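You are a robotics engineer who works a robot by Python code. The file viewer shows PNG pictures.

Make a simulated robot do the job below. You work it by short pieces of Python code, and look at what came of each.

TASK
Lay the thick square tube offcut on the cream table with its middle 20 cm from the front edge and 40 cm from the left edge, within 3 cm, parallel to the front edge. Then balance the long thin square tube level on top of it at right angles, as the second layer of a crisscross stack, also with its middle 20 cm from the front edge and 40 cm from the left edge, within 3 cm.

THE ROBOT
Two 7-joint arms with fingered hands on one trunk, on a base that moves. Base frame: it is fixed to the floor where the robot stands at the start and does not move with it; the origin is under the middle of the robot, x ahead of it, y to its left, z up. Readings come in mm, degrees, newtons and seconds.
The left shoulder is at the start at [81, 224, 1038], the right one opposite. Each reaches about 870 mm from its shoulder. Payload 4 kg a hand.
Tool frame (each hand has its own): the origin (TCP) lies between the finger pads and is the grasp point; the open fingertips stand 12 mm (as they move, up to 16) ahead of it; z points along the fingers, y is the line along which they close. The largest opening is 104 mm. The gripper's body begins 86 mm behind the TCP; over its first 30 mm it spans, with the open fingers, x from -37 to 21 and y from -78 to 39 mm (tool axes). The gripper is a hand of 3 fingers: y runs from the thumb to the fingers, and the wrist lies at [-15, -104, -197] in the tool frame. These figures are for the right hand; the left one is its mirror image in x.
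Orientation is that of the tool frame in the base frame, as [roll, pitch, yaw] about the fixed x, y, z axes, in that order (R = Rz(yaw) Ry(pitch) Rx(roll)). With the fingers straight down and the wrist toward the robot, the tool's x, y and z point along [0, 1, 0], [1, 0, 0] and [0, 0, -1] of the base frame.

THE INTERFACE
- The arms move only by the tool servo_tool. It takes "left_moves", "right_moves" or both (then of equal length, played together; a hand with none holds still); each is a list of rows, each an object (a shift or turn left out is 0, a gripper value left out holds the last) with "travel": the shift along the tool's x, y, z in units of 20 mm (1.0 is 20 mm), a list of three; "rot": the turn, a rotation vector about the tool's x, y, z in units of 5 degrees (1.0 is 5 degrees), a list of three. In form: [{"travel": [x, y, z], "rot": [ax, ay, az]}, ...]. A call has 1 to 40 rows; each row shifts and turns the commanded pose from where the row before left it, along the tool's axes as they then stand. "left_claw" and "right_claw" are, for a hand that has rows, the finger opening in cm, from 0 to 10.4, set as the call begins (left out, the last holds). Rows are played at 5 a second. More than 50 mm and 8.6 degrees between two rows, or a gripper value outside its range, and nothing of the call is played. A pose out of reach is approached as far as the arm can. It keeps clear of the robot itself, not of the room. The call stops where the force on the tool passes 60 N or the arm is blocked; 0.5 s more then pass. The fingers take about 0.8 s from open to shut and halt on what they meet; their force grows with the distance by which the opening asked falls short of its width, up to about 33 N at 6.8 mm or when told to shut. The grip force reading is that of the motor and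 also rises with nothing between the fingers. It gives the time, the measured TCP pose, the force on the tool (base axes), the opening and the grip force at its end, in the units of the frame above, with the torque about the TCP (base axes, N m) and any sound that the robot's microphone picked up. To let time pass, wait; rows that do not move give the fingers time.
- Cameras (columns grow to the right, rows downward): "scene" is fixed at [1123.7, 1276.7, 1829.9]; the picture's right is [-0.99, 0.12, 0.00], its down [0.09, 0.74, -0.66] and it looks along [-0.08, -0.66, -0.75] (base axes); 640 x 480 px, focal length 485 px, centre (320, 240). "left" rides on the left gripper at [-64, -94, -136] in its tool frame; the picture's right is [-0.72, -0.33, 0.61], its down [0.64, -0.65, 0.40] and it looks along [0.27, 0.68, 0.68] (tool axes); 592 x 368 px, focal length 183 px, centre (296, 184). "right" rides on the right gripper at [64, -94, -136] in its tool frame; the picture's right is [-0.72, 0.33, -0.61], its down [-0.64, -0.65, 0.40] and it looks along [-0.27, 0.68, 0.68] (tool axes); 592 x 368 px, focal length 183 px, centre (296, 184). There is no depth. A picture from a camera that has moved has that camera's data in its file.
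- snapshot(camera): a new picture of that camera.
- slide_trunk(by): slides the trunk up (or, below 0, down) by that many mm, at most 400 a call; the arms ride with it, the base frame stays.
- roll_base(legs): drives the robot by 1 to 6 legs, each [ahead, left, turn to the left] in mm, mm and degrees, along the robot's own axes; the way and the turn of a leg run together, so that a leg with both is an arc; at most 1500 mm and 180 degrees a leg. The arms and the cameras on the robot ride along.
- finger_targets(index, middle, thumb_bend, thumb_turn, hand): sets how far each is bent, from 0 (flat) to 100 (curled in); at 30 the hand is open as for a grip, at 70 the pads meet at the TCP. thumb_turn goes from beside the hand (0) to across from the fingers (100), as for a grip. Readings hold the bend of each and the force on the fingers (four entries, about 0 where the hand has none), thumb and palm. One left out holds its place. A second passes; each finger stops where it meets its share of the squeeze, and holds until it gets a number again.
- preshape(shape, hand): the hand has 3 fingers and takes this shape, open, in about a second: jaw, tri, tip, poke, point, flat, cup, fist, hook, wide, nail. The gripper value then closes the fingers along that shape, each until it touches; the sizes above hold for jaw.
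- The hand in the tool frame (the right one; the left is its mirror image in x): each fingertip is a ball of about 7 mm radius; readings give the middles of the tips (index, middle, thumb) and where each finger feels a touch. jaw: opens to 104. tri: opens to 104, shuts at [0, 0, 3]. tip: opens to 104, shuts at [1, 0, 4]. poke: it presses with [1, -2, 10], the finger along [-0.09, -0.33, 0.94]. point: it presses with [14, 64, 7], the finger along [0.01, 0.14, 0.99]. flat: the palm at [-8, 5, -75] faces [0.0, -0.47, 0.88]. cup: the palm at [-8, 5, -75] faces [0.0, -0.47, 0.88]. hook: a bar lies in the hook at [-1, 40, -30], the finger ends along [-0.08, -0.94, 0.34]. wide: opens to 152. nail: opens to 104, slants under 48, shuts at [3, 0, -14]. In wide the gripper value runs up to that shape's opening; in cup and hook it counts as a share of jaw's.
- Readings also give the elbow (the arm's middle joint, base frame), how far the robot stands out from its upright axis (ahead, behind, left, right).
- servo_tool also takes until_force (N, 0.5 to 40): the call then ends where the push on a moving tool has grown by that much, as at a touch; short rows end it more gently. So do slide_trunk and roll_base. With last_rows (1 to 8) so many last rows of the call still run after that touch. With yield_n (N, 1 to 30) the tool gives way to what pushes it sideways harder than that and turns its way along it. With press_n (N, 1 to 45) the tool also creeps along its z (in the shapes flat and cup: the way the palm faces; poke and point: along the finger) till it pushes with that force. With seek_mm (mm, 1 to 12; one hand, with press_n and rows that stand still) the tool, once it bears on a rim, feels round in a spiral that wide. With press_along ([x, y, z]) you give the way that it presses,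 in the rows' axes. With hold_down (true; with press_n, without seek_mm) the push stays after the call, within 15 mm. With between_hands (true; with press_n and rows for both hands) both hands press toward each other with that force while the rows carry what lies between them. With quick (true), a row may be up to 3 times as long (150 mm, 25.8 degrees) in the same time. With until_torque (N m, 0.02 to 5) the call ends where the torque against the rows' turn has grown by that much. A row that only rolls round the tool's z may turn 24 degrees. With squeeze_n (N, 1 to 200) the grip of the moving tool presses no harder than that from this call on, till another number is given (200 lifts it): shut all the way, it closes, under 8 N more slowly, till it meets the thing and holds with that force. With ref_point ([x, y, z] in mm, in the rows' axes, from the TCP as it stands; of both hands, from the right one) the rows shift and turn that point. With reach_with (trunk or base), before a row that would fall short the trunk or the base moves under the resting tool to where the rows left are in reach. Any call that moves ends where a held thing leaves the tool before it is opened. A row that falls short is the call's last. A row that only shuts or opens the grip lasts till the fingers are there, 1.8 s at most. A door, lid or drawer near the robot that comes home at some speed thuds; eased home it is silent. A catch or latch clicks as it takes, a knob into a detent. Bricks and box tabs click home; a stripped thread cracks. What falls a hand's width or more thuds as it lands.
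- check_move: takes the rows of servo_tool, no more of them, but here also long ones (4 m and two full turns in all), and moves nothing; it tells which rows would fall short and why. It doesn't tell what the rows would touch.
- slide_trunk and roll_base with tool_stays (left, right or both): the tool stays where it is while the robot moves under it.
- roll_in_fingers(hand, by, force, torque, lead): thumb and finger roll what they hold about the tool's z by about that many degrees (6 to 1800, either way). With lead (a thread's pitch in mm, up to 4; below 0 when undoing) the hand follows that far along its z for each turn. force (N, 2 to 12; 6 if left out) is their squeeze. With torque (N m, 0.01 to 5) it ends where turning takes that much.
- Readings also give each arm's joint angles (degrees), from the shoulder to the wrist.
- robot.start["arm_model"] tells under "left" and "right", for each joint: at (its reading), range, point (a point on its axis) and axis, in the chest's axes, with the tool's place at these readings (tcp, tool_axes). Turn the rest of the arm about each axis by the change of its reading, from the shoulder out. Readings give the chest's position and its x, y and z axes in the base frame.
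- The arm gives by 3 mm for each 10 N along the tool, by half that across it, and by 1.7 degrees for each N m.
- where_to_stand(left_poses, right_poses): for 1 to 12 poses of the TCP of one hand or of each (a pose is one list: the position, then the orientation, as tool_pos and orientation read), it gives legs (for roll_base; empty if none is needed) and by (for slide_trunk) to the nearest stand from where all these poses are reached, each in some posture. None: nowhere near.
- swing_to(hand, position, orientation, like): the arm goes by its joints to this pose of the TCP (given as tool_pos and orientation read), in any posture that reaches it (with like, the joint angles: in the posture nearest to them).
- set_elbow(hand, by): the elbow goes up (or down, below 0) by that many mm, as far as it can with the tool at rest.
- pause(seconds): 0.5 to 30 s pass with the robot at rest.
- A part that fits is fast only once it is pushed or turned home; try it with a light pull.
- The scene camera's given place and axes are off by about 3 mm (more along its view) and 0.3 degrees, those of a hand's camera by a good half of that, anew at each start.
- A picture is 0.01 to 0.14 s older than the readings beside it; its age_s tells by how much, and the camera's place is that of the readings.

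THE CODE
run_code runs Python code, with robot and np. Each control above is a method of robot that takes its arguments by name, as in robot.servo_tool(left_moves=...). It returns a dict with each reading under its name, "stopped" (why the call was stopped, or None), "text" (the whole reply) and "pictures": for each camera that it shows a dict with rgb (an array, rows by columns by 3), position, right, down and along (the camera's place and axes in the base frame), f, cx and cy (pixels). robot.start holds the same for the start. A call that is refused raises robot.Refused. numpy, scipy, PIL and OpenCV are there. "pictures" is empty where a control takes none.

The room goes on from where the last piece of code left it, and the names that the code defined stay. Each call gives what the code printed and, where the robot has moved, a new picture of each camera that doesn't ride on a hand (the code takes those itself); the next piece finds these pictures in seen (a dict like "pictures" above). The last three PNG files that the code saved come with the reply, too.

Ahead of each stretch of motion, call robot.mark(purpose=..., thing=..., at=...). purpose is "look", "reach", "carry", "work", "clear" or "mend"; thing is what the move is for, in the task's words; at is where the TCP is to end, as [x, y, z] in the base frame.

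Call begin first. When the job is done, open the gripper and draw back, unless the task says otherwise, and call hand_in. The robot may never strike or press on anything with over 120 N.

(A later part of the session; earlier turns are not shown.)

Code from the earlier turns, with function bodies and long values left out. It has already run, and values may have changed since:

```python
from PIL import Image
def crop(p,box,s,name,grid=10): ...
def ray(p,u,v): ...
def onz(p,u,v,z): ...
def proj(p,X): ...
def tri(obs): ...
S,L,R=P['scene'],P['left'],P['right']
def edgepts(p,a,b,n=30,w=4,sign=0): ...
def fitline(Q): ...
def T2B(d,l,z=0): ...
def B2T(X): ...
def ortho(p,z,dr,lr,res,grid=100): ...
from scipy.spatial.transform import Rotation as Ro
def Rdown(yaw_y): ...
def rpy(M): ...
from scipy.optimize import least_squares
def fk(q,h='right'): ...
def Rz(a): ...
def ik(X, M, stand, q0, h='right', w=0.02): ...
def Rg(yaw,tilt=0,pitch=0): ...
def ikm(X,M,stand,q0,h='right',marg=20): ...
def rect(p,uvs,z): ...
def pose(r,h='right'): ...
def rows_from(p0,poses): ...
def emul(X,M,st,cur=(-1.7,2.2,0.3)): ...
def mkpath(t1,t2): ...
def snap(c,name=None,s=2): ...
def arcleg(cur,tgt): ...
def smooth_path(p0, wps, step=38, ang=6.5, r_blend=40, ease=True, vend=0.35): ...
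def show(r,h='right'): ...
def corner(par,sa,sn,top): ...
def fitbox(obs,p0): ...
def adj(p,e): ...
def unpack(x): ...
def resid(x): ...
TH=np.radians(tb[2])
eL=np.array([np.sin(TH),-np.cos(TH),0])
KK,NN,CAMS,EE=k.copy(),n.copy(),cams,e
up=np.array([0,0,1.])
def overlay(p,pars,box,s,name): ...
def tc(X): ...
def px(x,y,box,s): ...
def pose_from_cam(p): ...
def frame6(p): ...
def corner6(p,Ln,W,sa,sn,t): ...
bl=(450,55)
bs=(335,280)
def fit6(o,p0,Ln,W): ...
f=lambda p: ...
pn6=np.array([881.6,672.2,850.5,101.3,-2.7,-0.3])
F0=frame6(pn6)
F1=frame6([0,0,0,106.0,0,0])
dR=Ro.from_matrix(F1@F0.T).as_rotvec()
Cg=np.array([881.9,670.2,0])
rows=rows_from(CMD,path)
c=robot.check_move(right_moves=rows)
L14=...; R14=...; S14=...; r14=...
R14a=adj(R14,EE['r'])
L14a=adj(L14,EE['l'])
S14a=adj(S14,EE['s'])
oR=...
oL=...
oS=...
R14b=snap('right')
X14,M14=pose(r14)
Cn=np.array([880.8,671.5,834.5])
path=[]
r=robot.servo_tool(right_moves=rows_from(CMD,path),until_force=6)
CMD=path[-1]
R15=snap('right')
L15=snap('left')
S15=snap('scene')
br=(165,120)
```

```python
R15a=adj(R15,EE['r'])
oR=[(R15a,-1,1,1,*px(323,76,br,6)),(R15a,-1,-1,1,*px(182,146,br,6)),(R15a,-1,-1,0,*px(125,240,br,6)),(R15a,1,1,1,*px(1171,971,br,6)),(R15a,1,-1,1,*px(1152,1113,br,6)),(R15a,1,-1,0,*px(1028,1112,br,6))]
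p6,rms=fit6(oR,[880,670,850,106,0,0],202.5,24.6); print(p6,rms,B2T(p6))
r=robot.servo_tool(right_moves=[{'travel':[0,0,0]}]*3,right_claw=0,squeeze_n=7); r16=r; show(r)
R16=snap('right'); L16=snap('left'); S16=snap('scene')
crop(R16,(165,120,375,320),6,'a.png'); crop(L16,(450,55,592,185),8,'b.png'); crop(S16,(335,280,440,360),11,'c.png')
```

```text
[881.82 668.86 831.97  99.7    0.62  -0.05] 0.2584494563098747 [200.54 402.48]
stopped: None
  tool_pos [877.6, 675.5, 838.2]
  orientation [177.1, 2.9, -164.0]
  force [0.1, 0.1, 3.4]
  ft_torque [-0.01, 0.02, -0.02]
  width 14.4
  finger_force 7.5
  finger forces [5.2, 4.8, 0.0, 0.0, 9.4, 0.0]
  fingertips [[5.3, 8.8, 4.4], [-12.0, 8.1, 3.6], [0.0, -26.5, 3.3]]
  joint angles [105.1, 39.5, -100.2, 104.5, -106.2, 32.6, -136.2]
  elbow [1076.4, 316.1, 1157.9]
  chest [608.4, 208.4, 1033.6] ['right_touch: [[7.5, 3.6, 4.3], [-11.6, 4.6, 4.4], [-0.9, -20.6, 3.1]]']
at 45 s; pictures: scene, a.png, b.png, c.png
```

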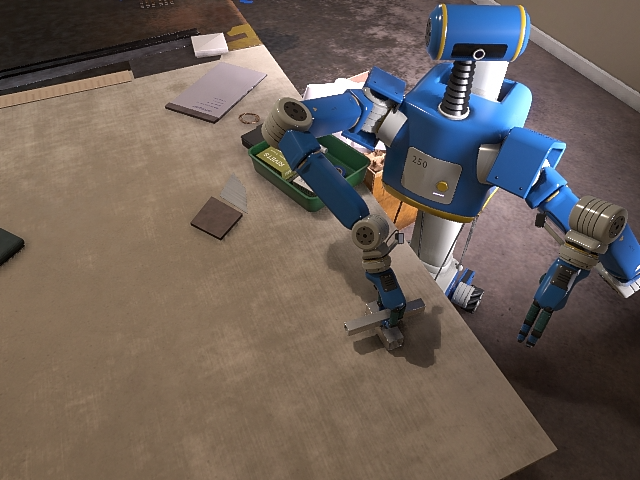

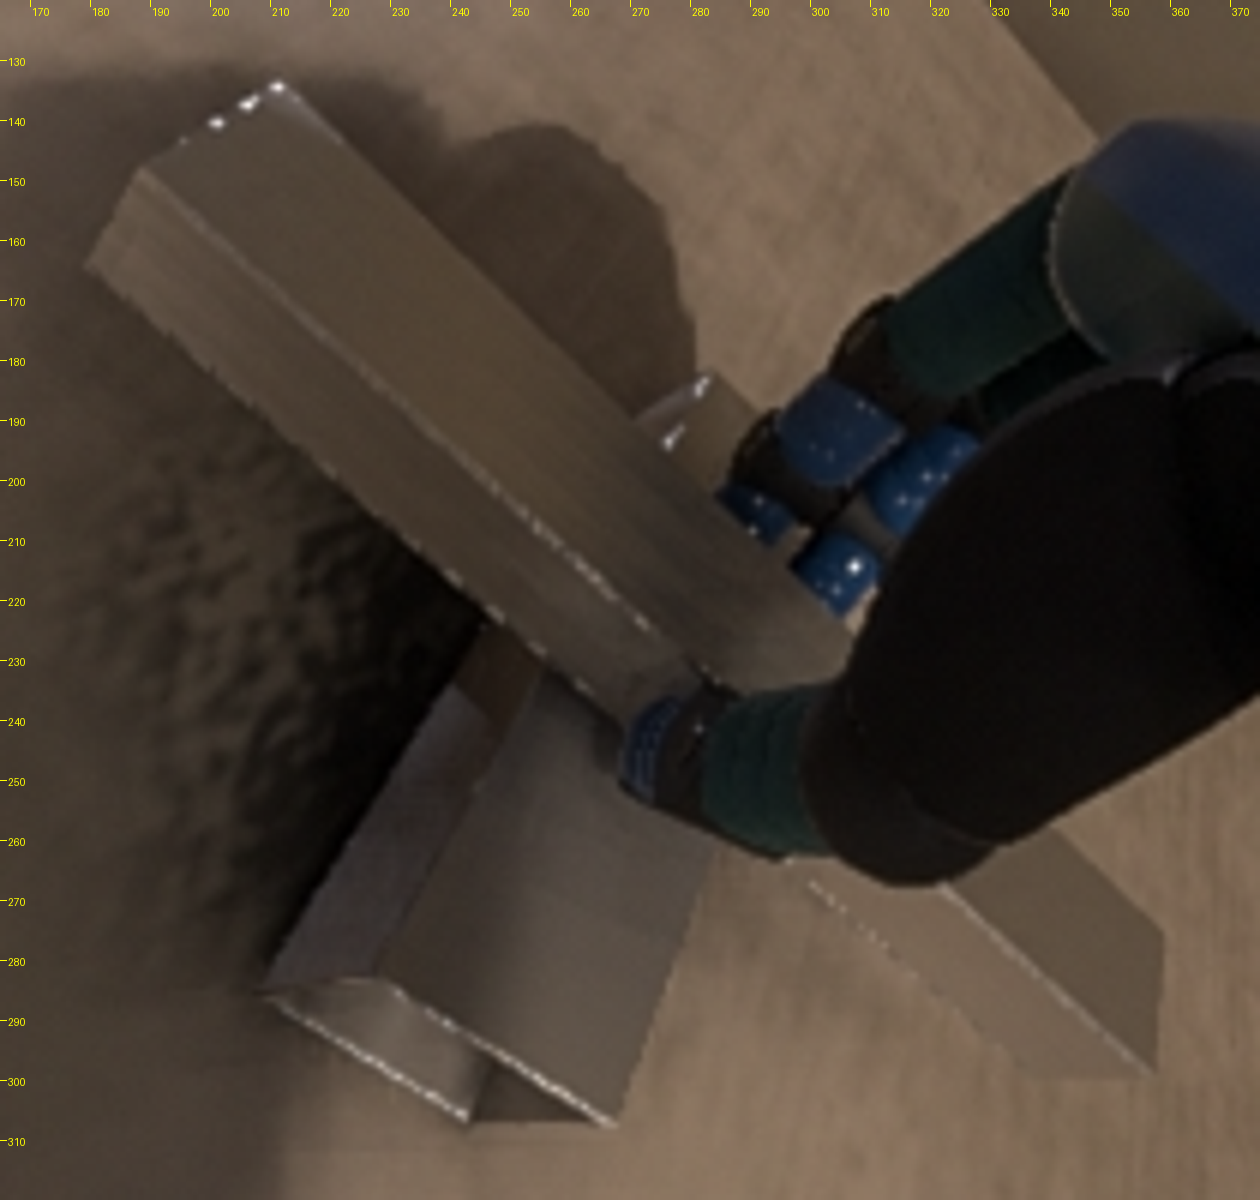

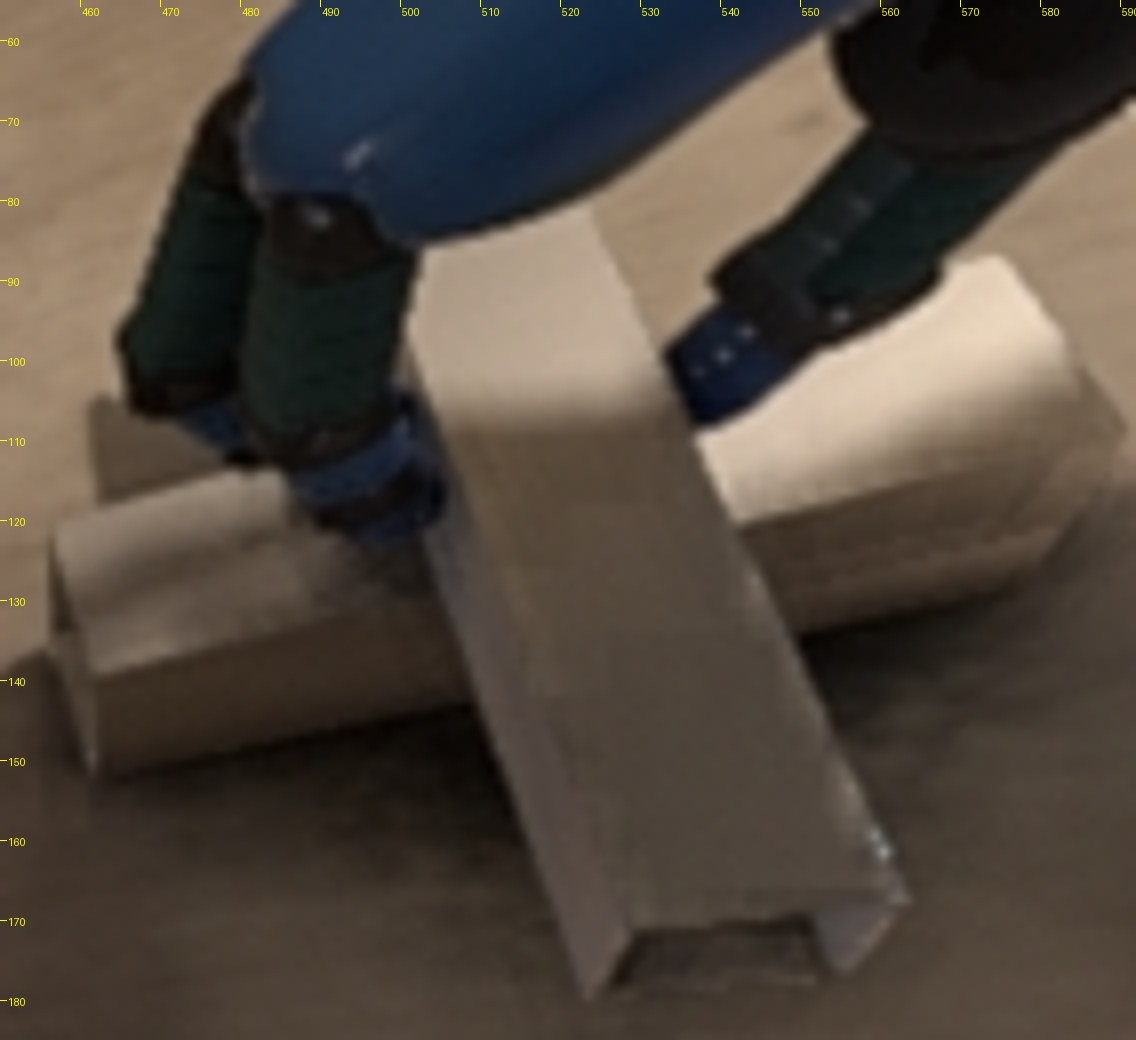

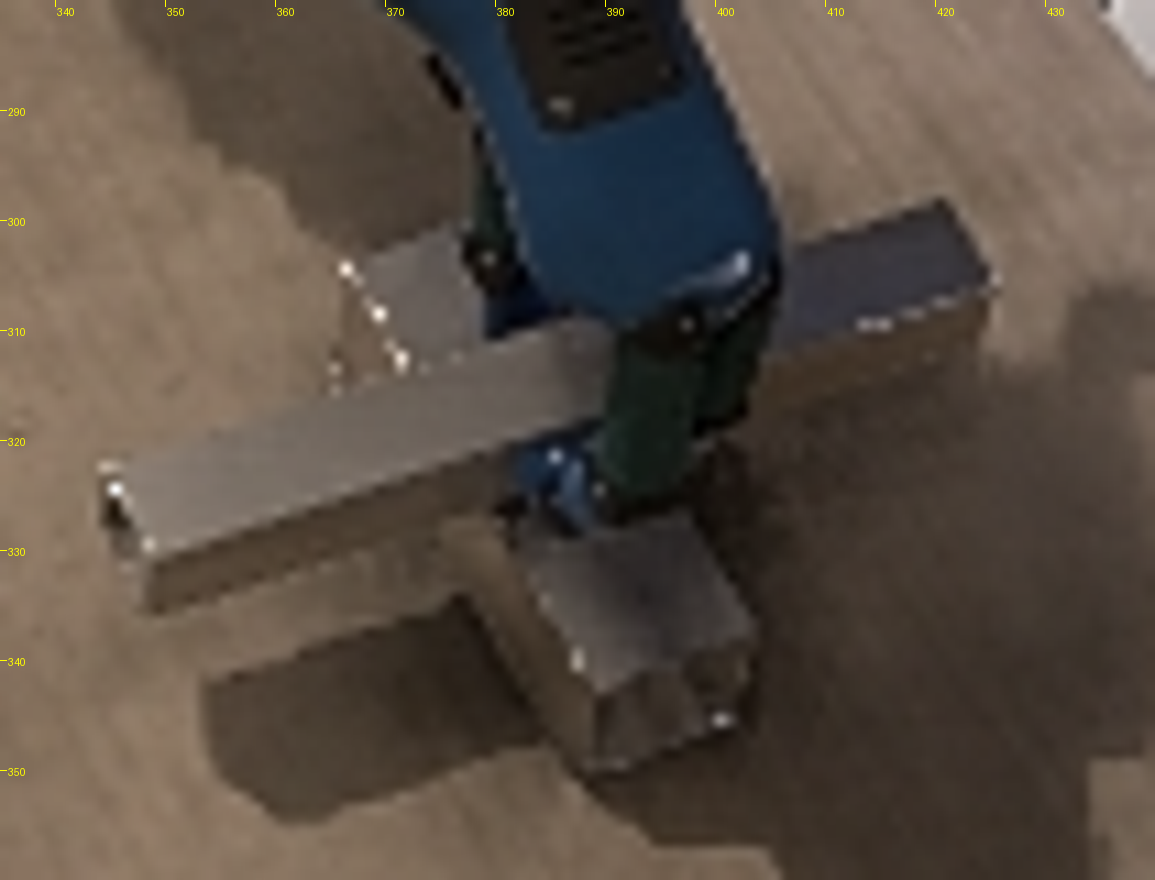

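```python
R16a=adj(R16,EE['r']);L16a=adj(L16,EE['l']);S16a=adj(S16,EE['s'])
oR=[(R16a,-1,1,1,*px(283,81,br,6)),(R16a,-1,-1,1,*px(139,167,br,6)),(R16a,-1,-1,0,*px(84,267,br,6)),(R16a,1,1,1,*px(1166,938,br,6)),(R16a,1,-1,1,*px(1157,1079,br,6)),(R16a,1,-1,0,*px(1036,1079,br,6))]
oL=[(L16a,-1,1,1,*px(630,925,bl,8)),(L16a,-1,-1,1,*px(912,903,bl,8)),(L16a,-1,1,0,*px(589,1001,bl,8)),(L16a,-1,-1,0,*px(848,974,bl,8))]
oS=[(S16a,1,-1,1,*px(98,464,bs,11)),(S16a,1,1,1,*px(152,560,bs,11)),(S16a,1,1,0,*px(150,616,bs,11)),(S16a,-1,-1,1,*px(945,196,bs,11)),(S16a,-1,1,1,*px(998,284,bs,11))]
for nm,o in(('R',oR),('LS',oL+oS)):
    p6,rms=fit6(o,[880,670,835,106,0,0],202.5,24.6); print(nm,p6,rms,B2T(p6))
oK=[(R16a,1,-1,1,*px(381,977,br,6)),(R16a,1,1,1,*px(617,1129,br,6)),(R16a,1,-1,0,*px(258,993,br,6)),(R16a,1,1,0,*px(470,1123,br,6)),(R16a,-1,-1,1,*px(710,371,br,6))]
f=lambda p:np.concatenate([proj(c,corner([p[0],p[1],p[2],118,39.3,p[3]],sa,sn,t))-[u,v] for c,sa,sn,t,u,v in oK]); sk=least_squares(f,[880,670,16,780]); print('thick from R',sk.x,sk.fun,B2T(sk.x))
```

```text
R [881.33 667.61 833.05 103.59   0.35   0.59] 0.16965335563536807 [199.73 403.55]
LS [881.74 669.51 834.72 102.81   0.38  -0.07] 0.33790904468187877 [200.64 401.84]
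thick from R [881.77 669.86  15.94 779.96] [-0.59  0.07 -0.16 -0.32  0.3   0.43  0.28 -0.14  0.42 -0.03] [200.77 401.51]
at 45 s; pictures: none, as the robot has not moved
```

```python
Cn=np.array([881.5,668.6,833.5]); path=[]
for fr in (.5,1):
    Rr=Rz(2.4*fr); path.append((Cn+fr*np.array([0,0.8,0.6])+Rr@(CMD[0]-Cn),Rr@CMD[1]))
r=robot.servo_tool(right_moves=rows_from(CMD,path)); CMD=path[-1]; show(r)
if r['stopped'] is None and r['right_force'][2]>-0.6:
    robot.mark(purpose='clear',thing='long thin square tube',at=[float(v) for v in CMD[0]+up*170+eL*60])
    r=robot.servo_tool(right_moves=[{'travel':[0,0,0]}],right_claw=6.6); r17=r; show(r)
R17=snap('right'); L17=snap('left'); S17=snap('scene')
crop(R17,(165,120,375,320),6,'a.png'); crop(L17,(450,55,592,185),8,'b.png'); crop(S17,(335,280,440,360),11,'c.png')
```

```text
stopped: None
  tool_pos [876.1, 675.0, 839.1]
  orientation [177.5, 2.9, -161.8]
  force [0.4, 0.5, 4.1]
  ft_torque [-0.04, -0.03, -0.04]
  width 14.5
  finger_force 7.3
  finger forces [4.7, 4.2, 0.0, 0.0, 9.1, 0.1]
  fingertips [[5.3, 8.8, 4.4], [-11.4, 8.1, 3.6], [0.0, -26.5, 3.3]]
  joint angles [105.0, 39.5, -100.3, 103.8, -103.2, 31.5, -140.8]
  elbow [1076.4, 316.1, 1157.9]
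  chest [608.5, 208.4, 1033.6] ['right_touch: [[5.9, 4.4, 3.6], [-10.0, 3.3, 4.2], [-0.1, -20.9, 2.7]]']
stopped: None
  tool_pos [877.8, 675.9, 838.2]
  orientation [177.3, 2.9, -161.8]
  force [0.4, -0.6, -0.3]
  ft_torque [0.02, -0.04, 0.01]
  width 66.8
  finger_force 0.1
  finger forces [0.1, 0.0, 0.1, 0.0, 0.0, 0.0]
  fingertips [[6.7, 40.4, 3.8], [-10.9, 39.8, 4.0], [0.2, -42.3, 2.4]]
  joint angles [105.1, 39.6, -100.3, 103.8, -103.0, 31.4, -141.0]
  elbow [1076.4, 316.1, 1157.9]
  chest [608.5, 208.8, 1033.6] []
at 48 s; pictures: scene, a.png, b.png, c.png
```

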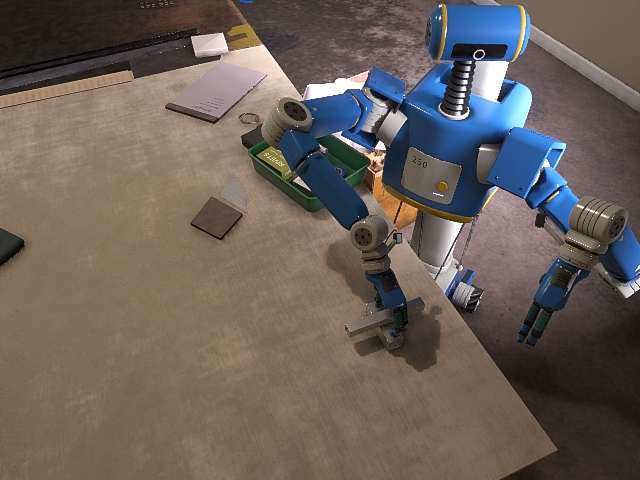

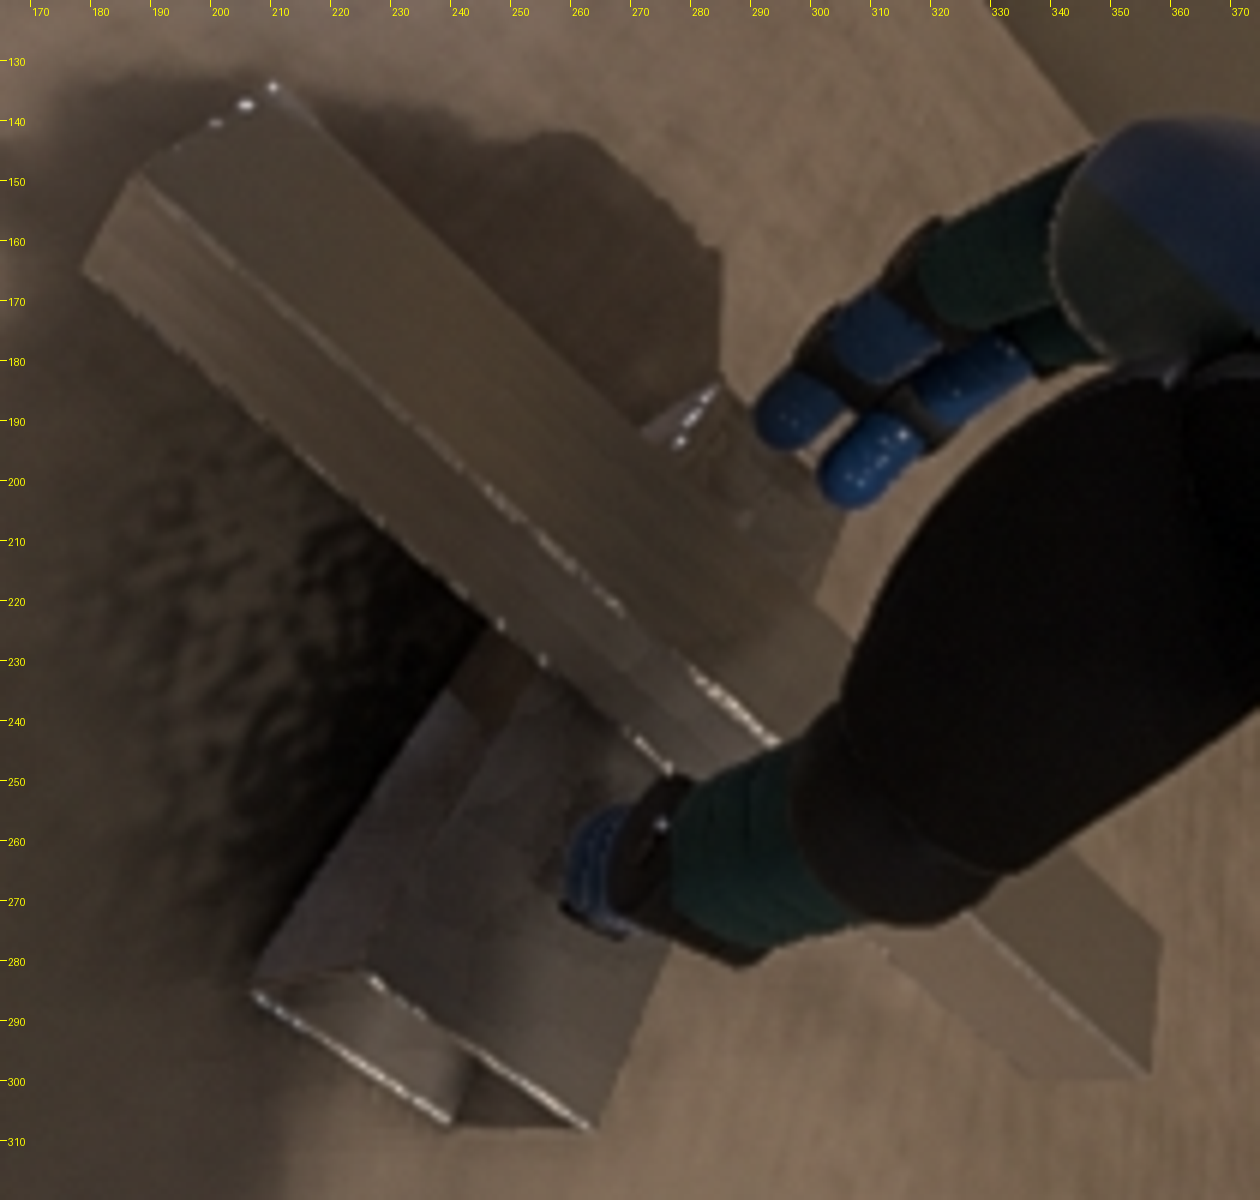

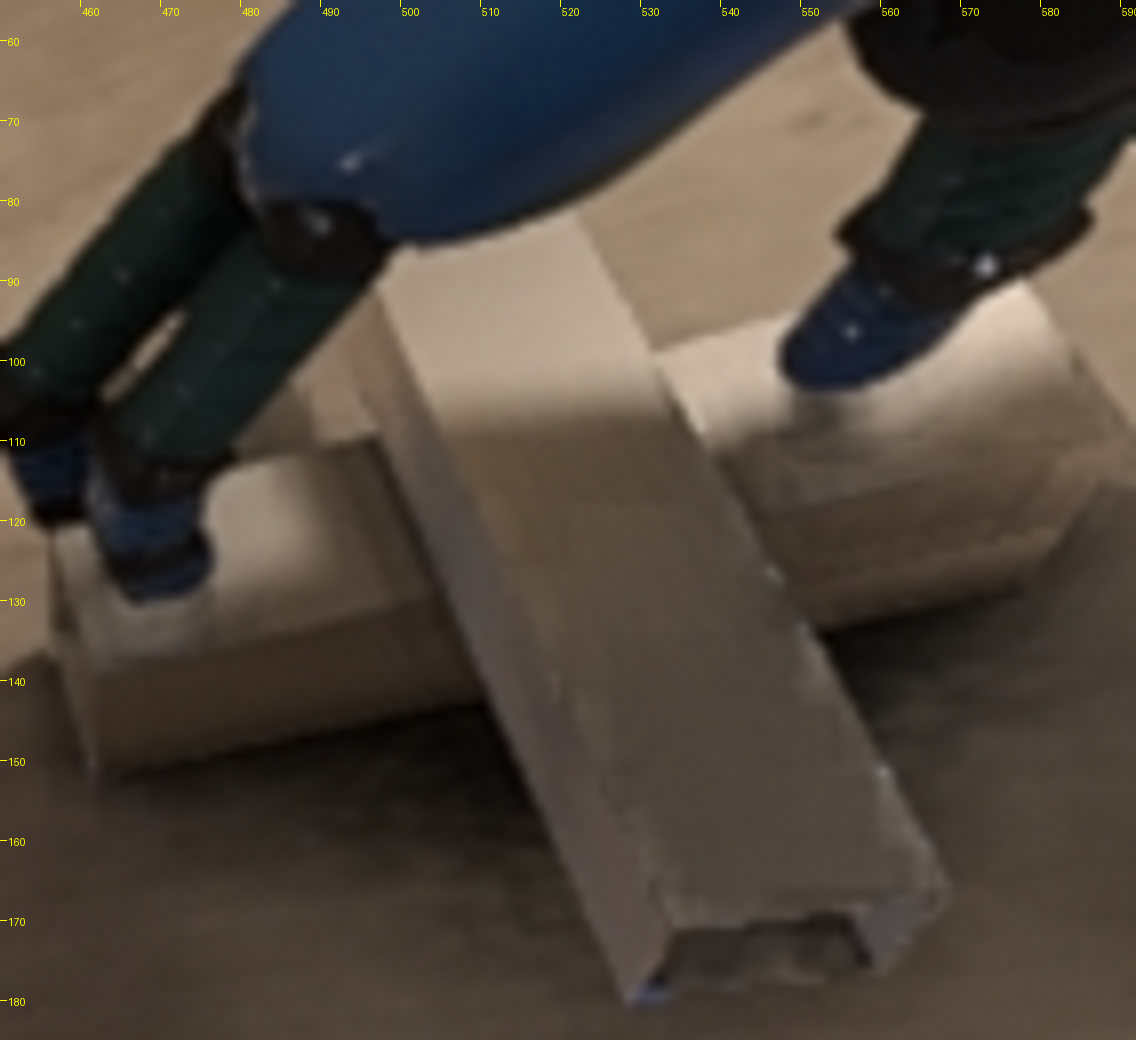

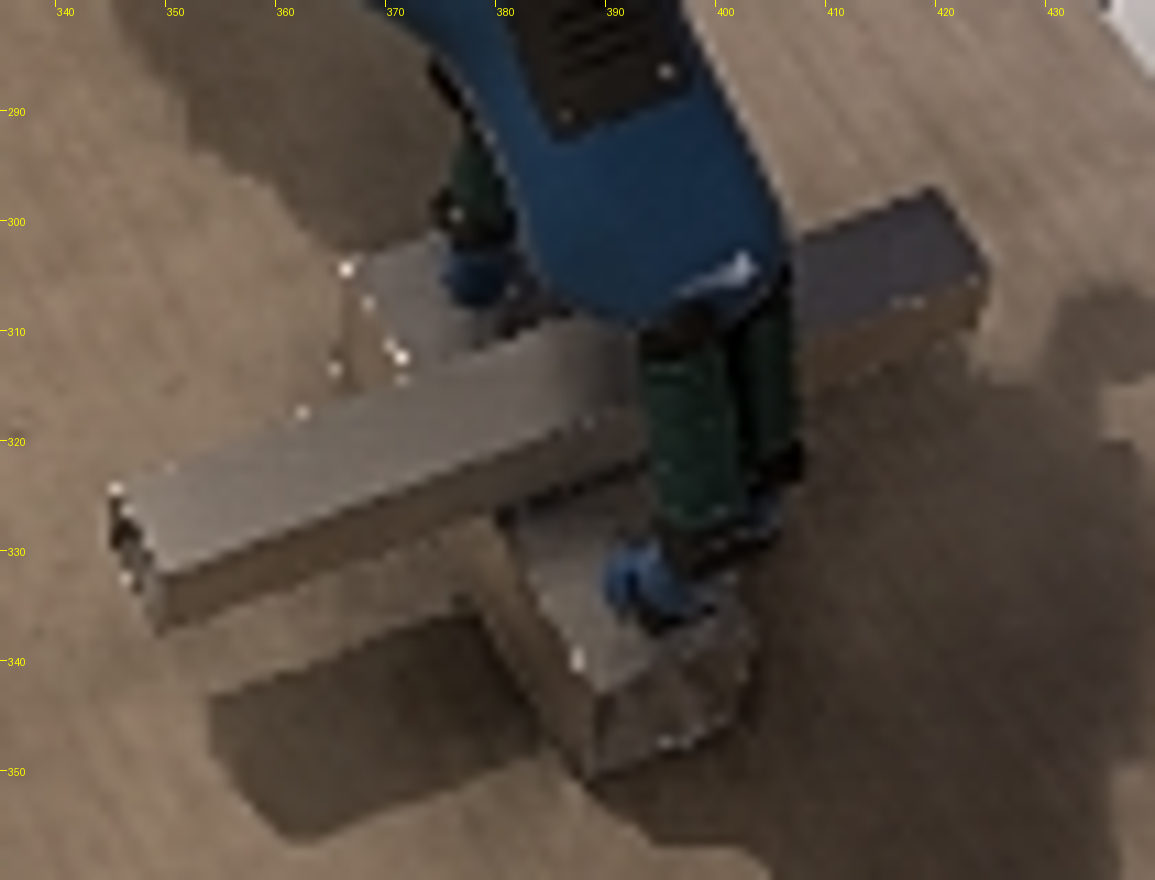

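```python
end=CMD[0]+up*170+eL*60
path=smooth_path(CMD,[(CMD[0]+up*90,CMD[1]),(end,CMD[1])],step=35,r_blend=30,vend=.35)
rows=rows_from(CMD,path); c=robot.check_move(right_moves=rows); print(len(rows),c['text'])
if 'every row is in reach' in c['text']:
    r=robot.servo_tool(right_moves=rows); r18=r; CMD=path[-1]; show(r)
R18=snap('right','a.png'); L18=snap('left'); S18=snap('scene')
crop(L18,(450,55,592,185),8,'b.png'); crop(S18,(335,280,440,360),11,'c.png')
```

```text
7 every row is in reach
right fingertips at the last pose, as now bent (base frame): [[876.0, 654.0, 1004.0], [892.0, 659.0, 1005.0], [908.0, 578.0, 1002.0]]
stopped: None
  tool_pos [896.2, 617.8, 1005.0]
  orientation [177.3, 2.9, -161.7]
  force [0.4, -0.5, -0.4]
  ft_torque [-0.03, -0.02, 0.02]
  width 66.9
  finger_force 0.1
  finger forces [0.0, 0.0, 0.1, 0.1, 0.0, 0.0]
  fingertips [[6.7, 40.4, 3.8], [-10.9, 39.8, 4.0], [0.0, -40.5, 2.9]]
  joint angles [115.6, 56.4, -88.5, 110.6, -77.0, 45.5, -158.1]
  elbow [1089.4, 231.0, 1226.6]
  chest [608.8, 208.6, 1034.0] []
at 50 s; pictures: scene, a.png, b.png, c.png
```

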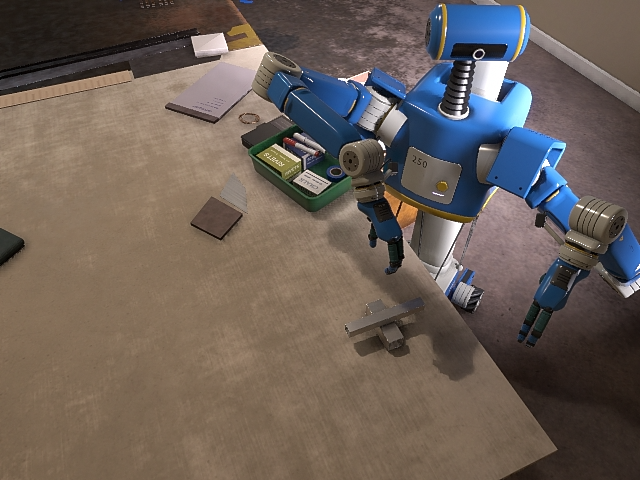

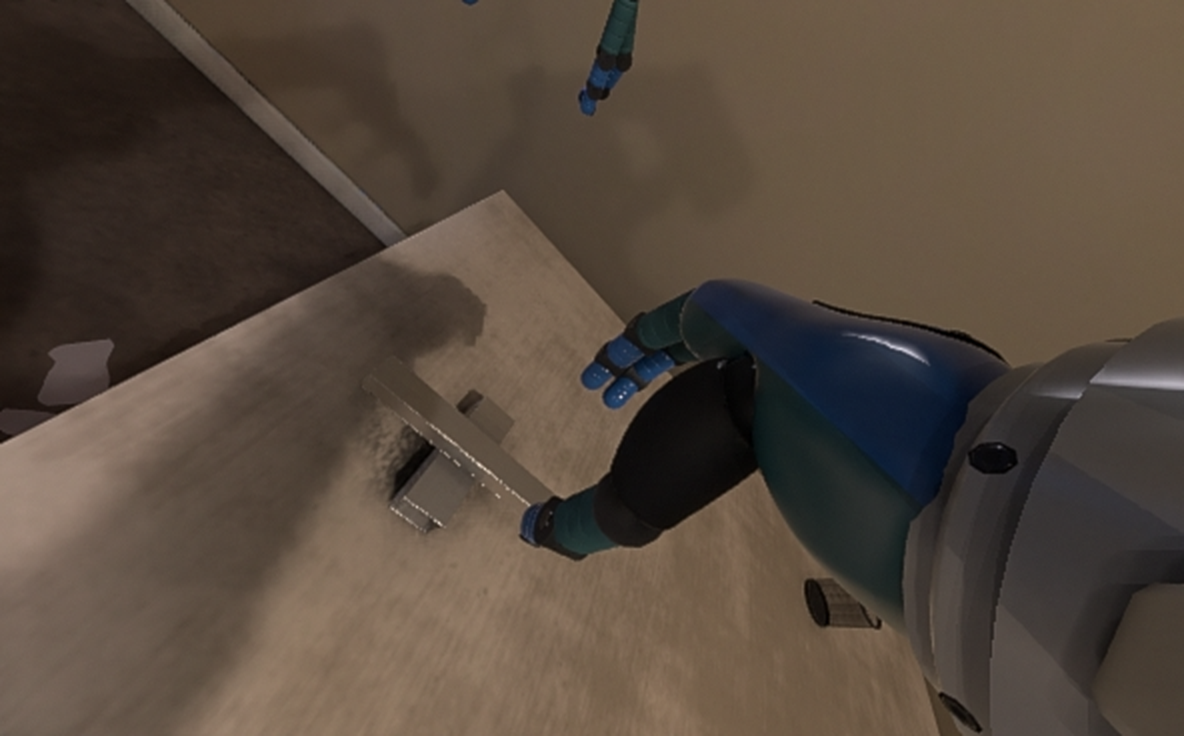

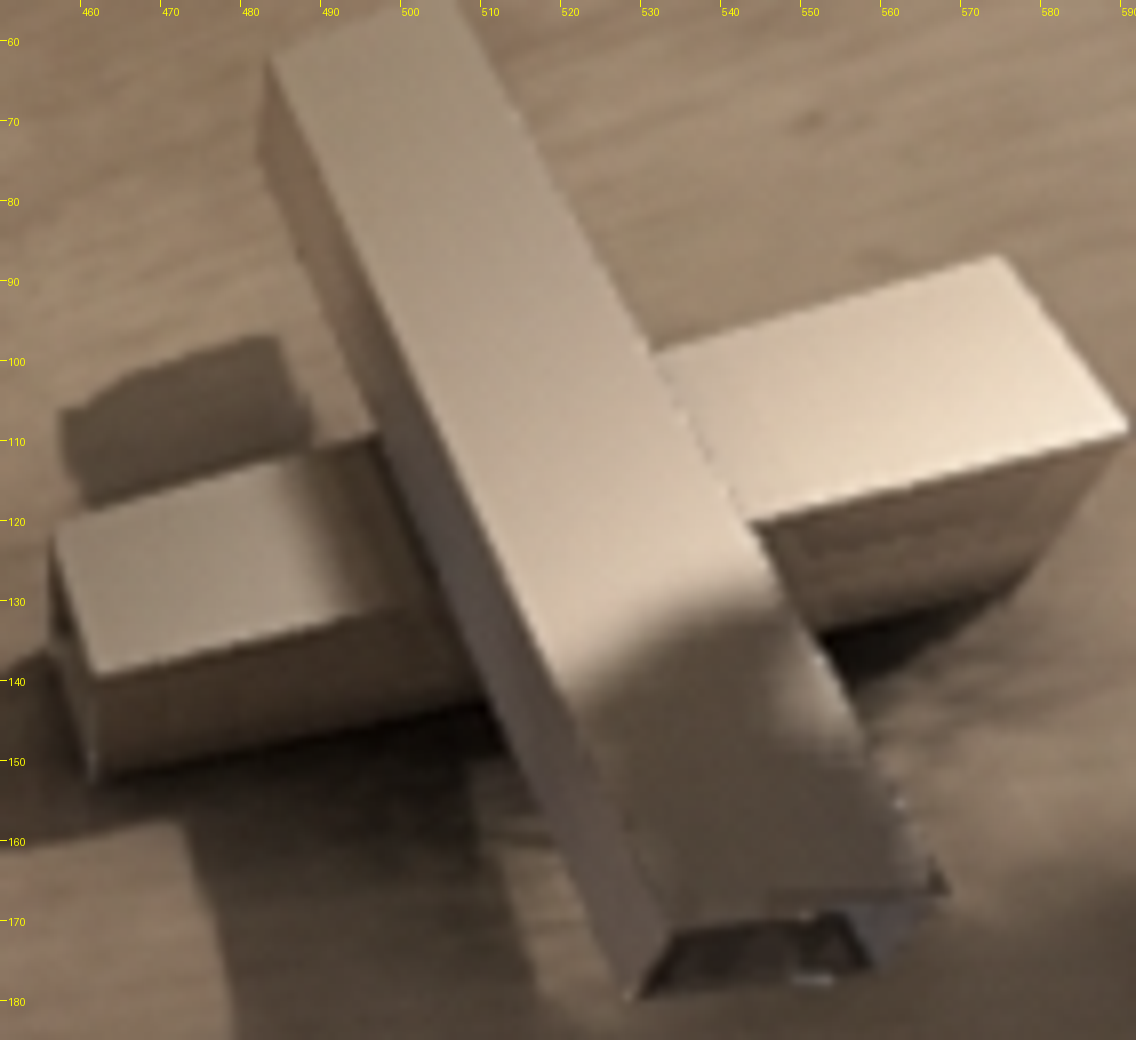

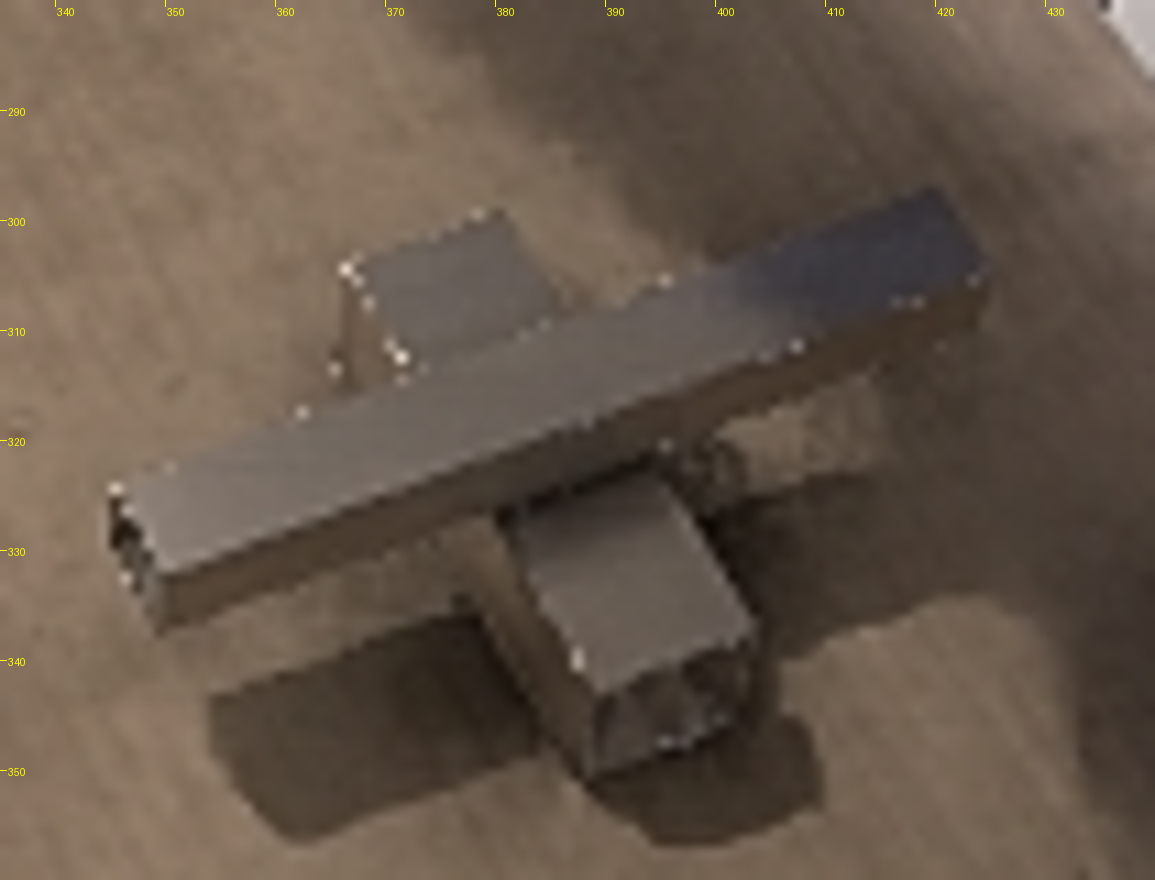

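```python
L18a=adj(L18,EE['l']);S18a=adj(S18,EE['s'])
oN=[(L18a,-1,1,1,*px(672,932,bl,8)),(L18a,-1,-1,1,*px(953,893,bl,8)),(L18a,-1,1,0,*px(627,1003,bl,8)),(L18a,-1,-1,0,*px(883,968,bl,8)),(L18a,1,1,1,*px(268,57,bl,8)),
    (S18a,1,-1,1,*px(110,488,bs,11)),(S18a,1,1,1,*px(160,580,bs,11)),(S18a,1,1,0,*px(158,638,bs,11)),(S18a,-1,-1,1,*px(936,184,bs,11)),(S18a,-1,1,1,*px(992,270,bs,11))]
p6,rms=fit6(oN,[880,670,835,106,0,0],202.5,24.6); print('thin',B2T(p6),'z',p6[2],'angle to front edge',p6[3]-np.degrees(TH),'roll,pitch',p6[4:],rms)
oK=[(L18a,-1,1,1,*px(52,524,bl,8)),(L18a,-1,-1,1,*px(94,677,bl,8)),(L18a,1,1,1,*px(1000,252,bl,8)),(L18a,1,-1,1,*px(1133,428,bl,8)),(L18a,-1,-1,0,*px(92,781,bl,8)),
    (S18a,1,1,1,*px(343,268,bs,11)),(S18a,1,-1,1,*px(502,207,bs,11)),(S18a,-1,-1,1,*px(755,630,bs,11)),(S18a,-1,1,1,*px(595,696,bs,11)),(S18a,-1,1,0,*px(586,780,bs,11))]
k6,rms=fit6(oK,[880,670,800,16,0,0],118,39.3); print('thick',B2T(k6),'z',k6[2],'angle',k6[3]-np.degrees(TH),k6[4:],rms)
A=np.hstack([S['rgb'][20:290,110:460],S18['rgb'][20:290,110:460]]); Image.fromarray(A).resize((1400,540),Image.LANCZOS).save('a.png')
```

```text
thin [200.74 400.68] z 833.9746062054602 angle to front edge 89.32489607225874 roll,pitch [0.44 0.06] 0.3194362182973179
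thick [201.3 399.4] z 802.42668693689 angle -0.005129145581051375 [-0.76  0.32] 0.3488891204575529
at 50 s; pictures: a.png
```

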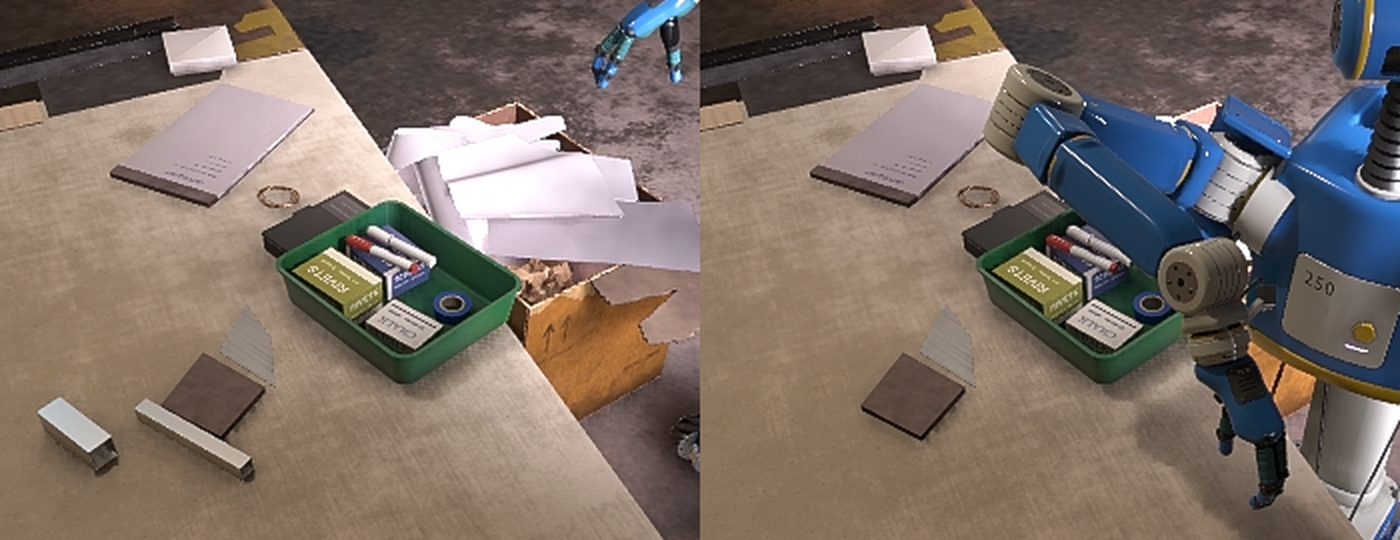

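Request:
hand_in()

```text
Handed in.
```

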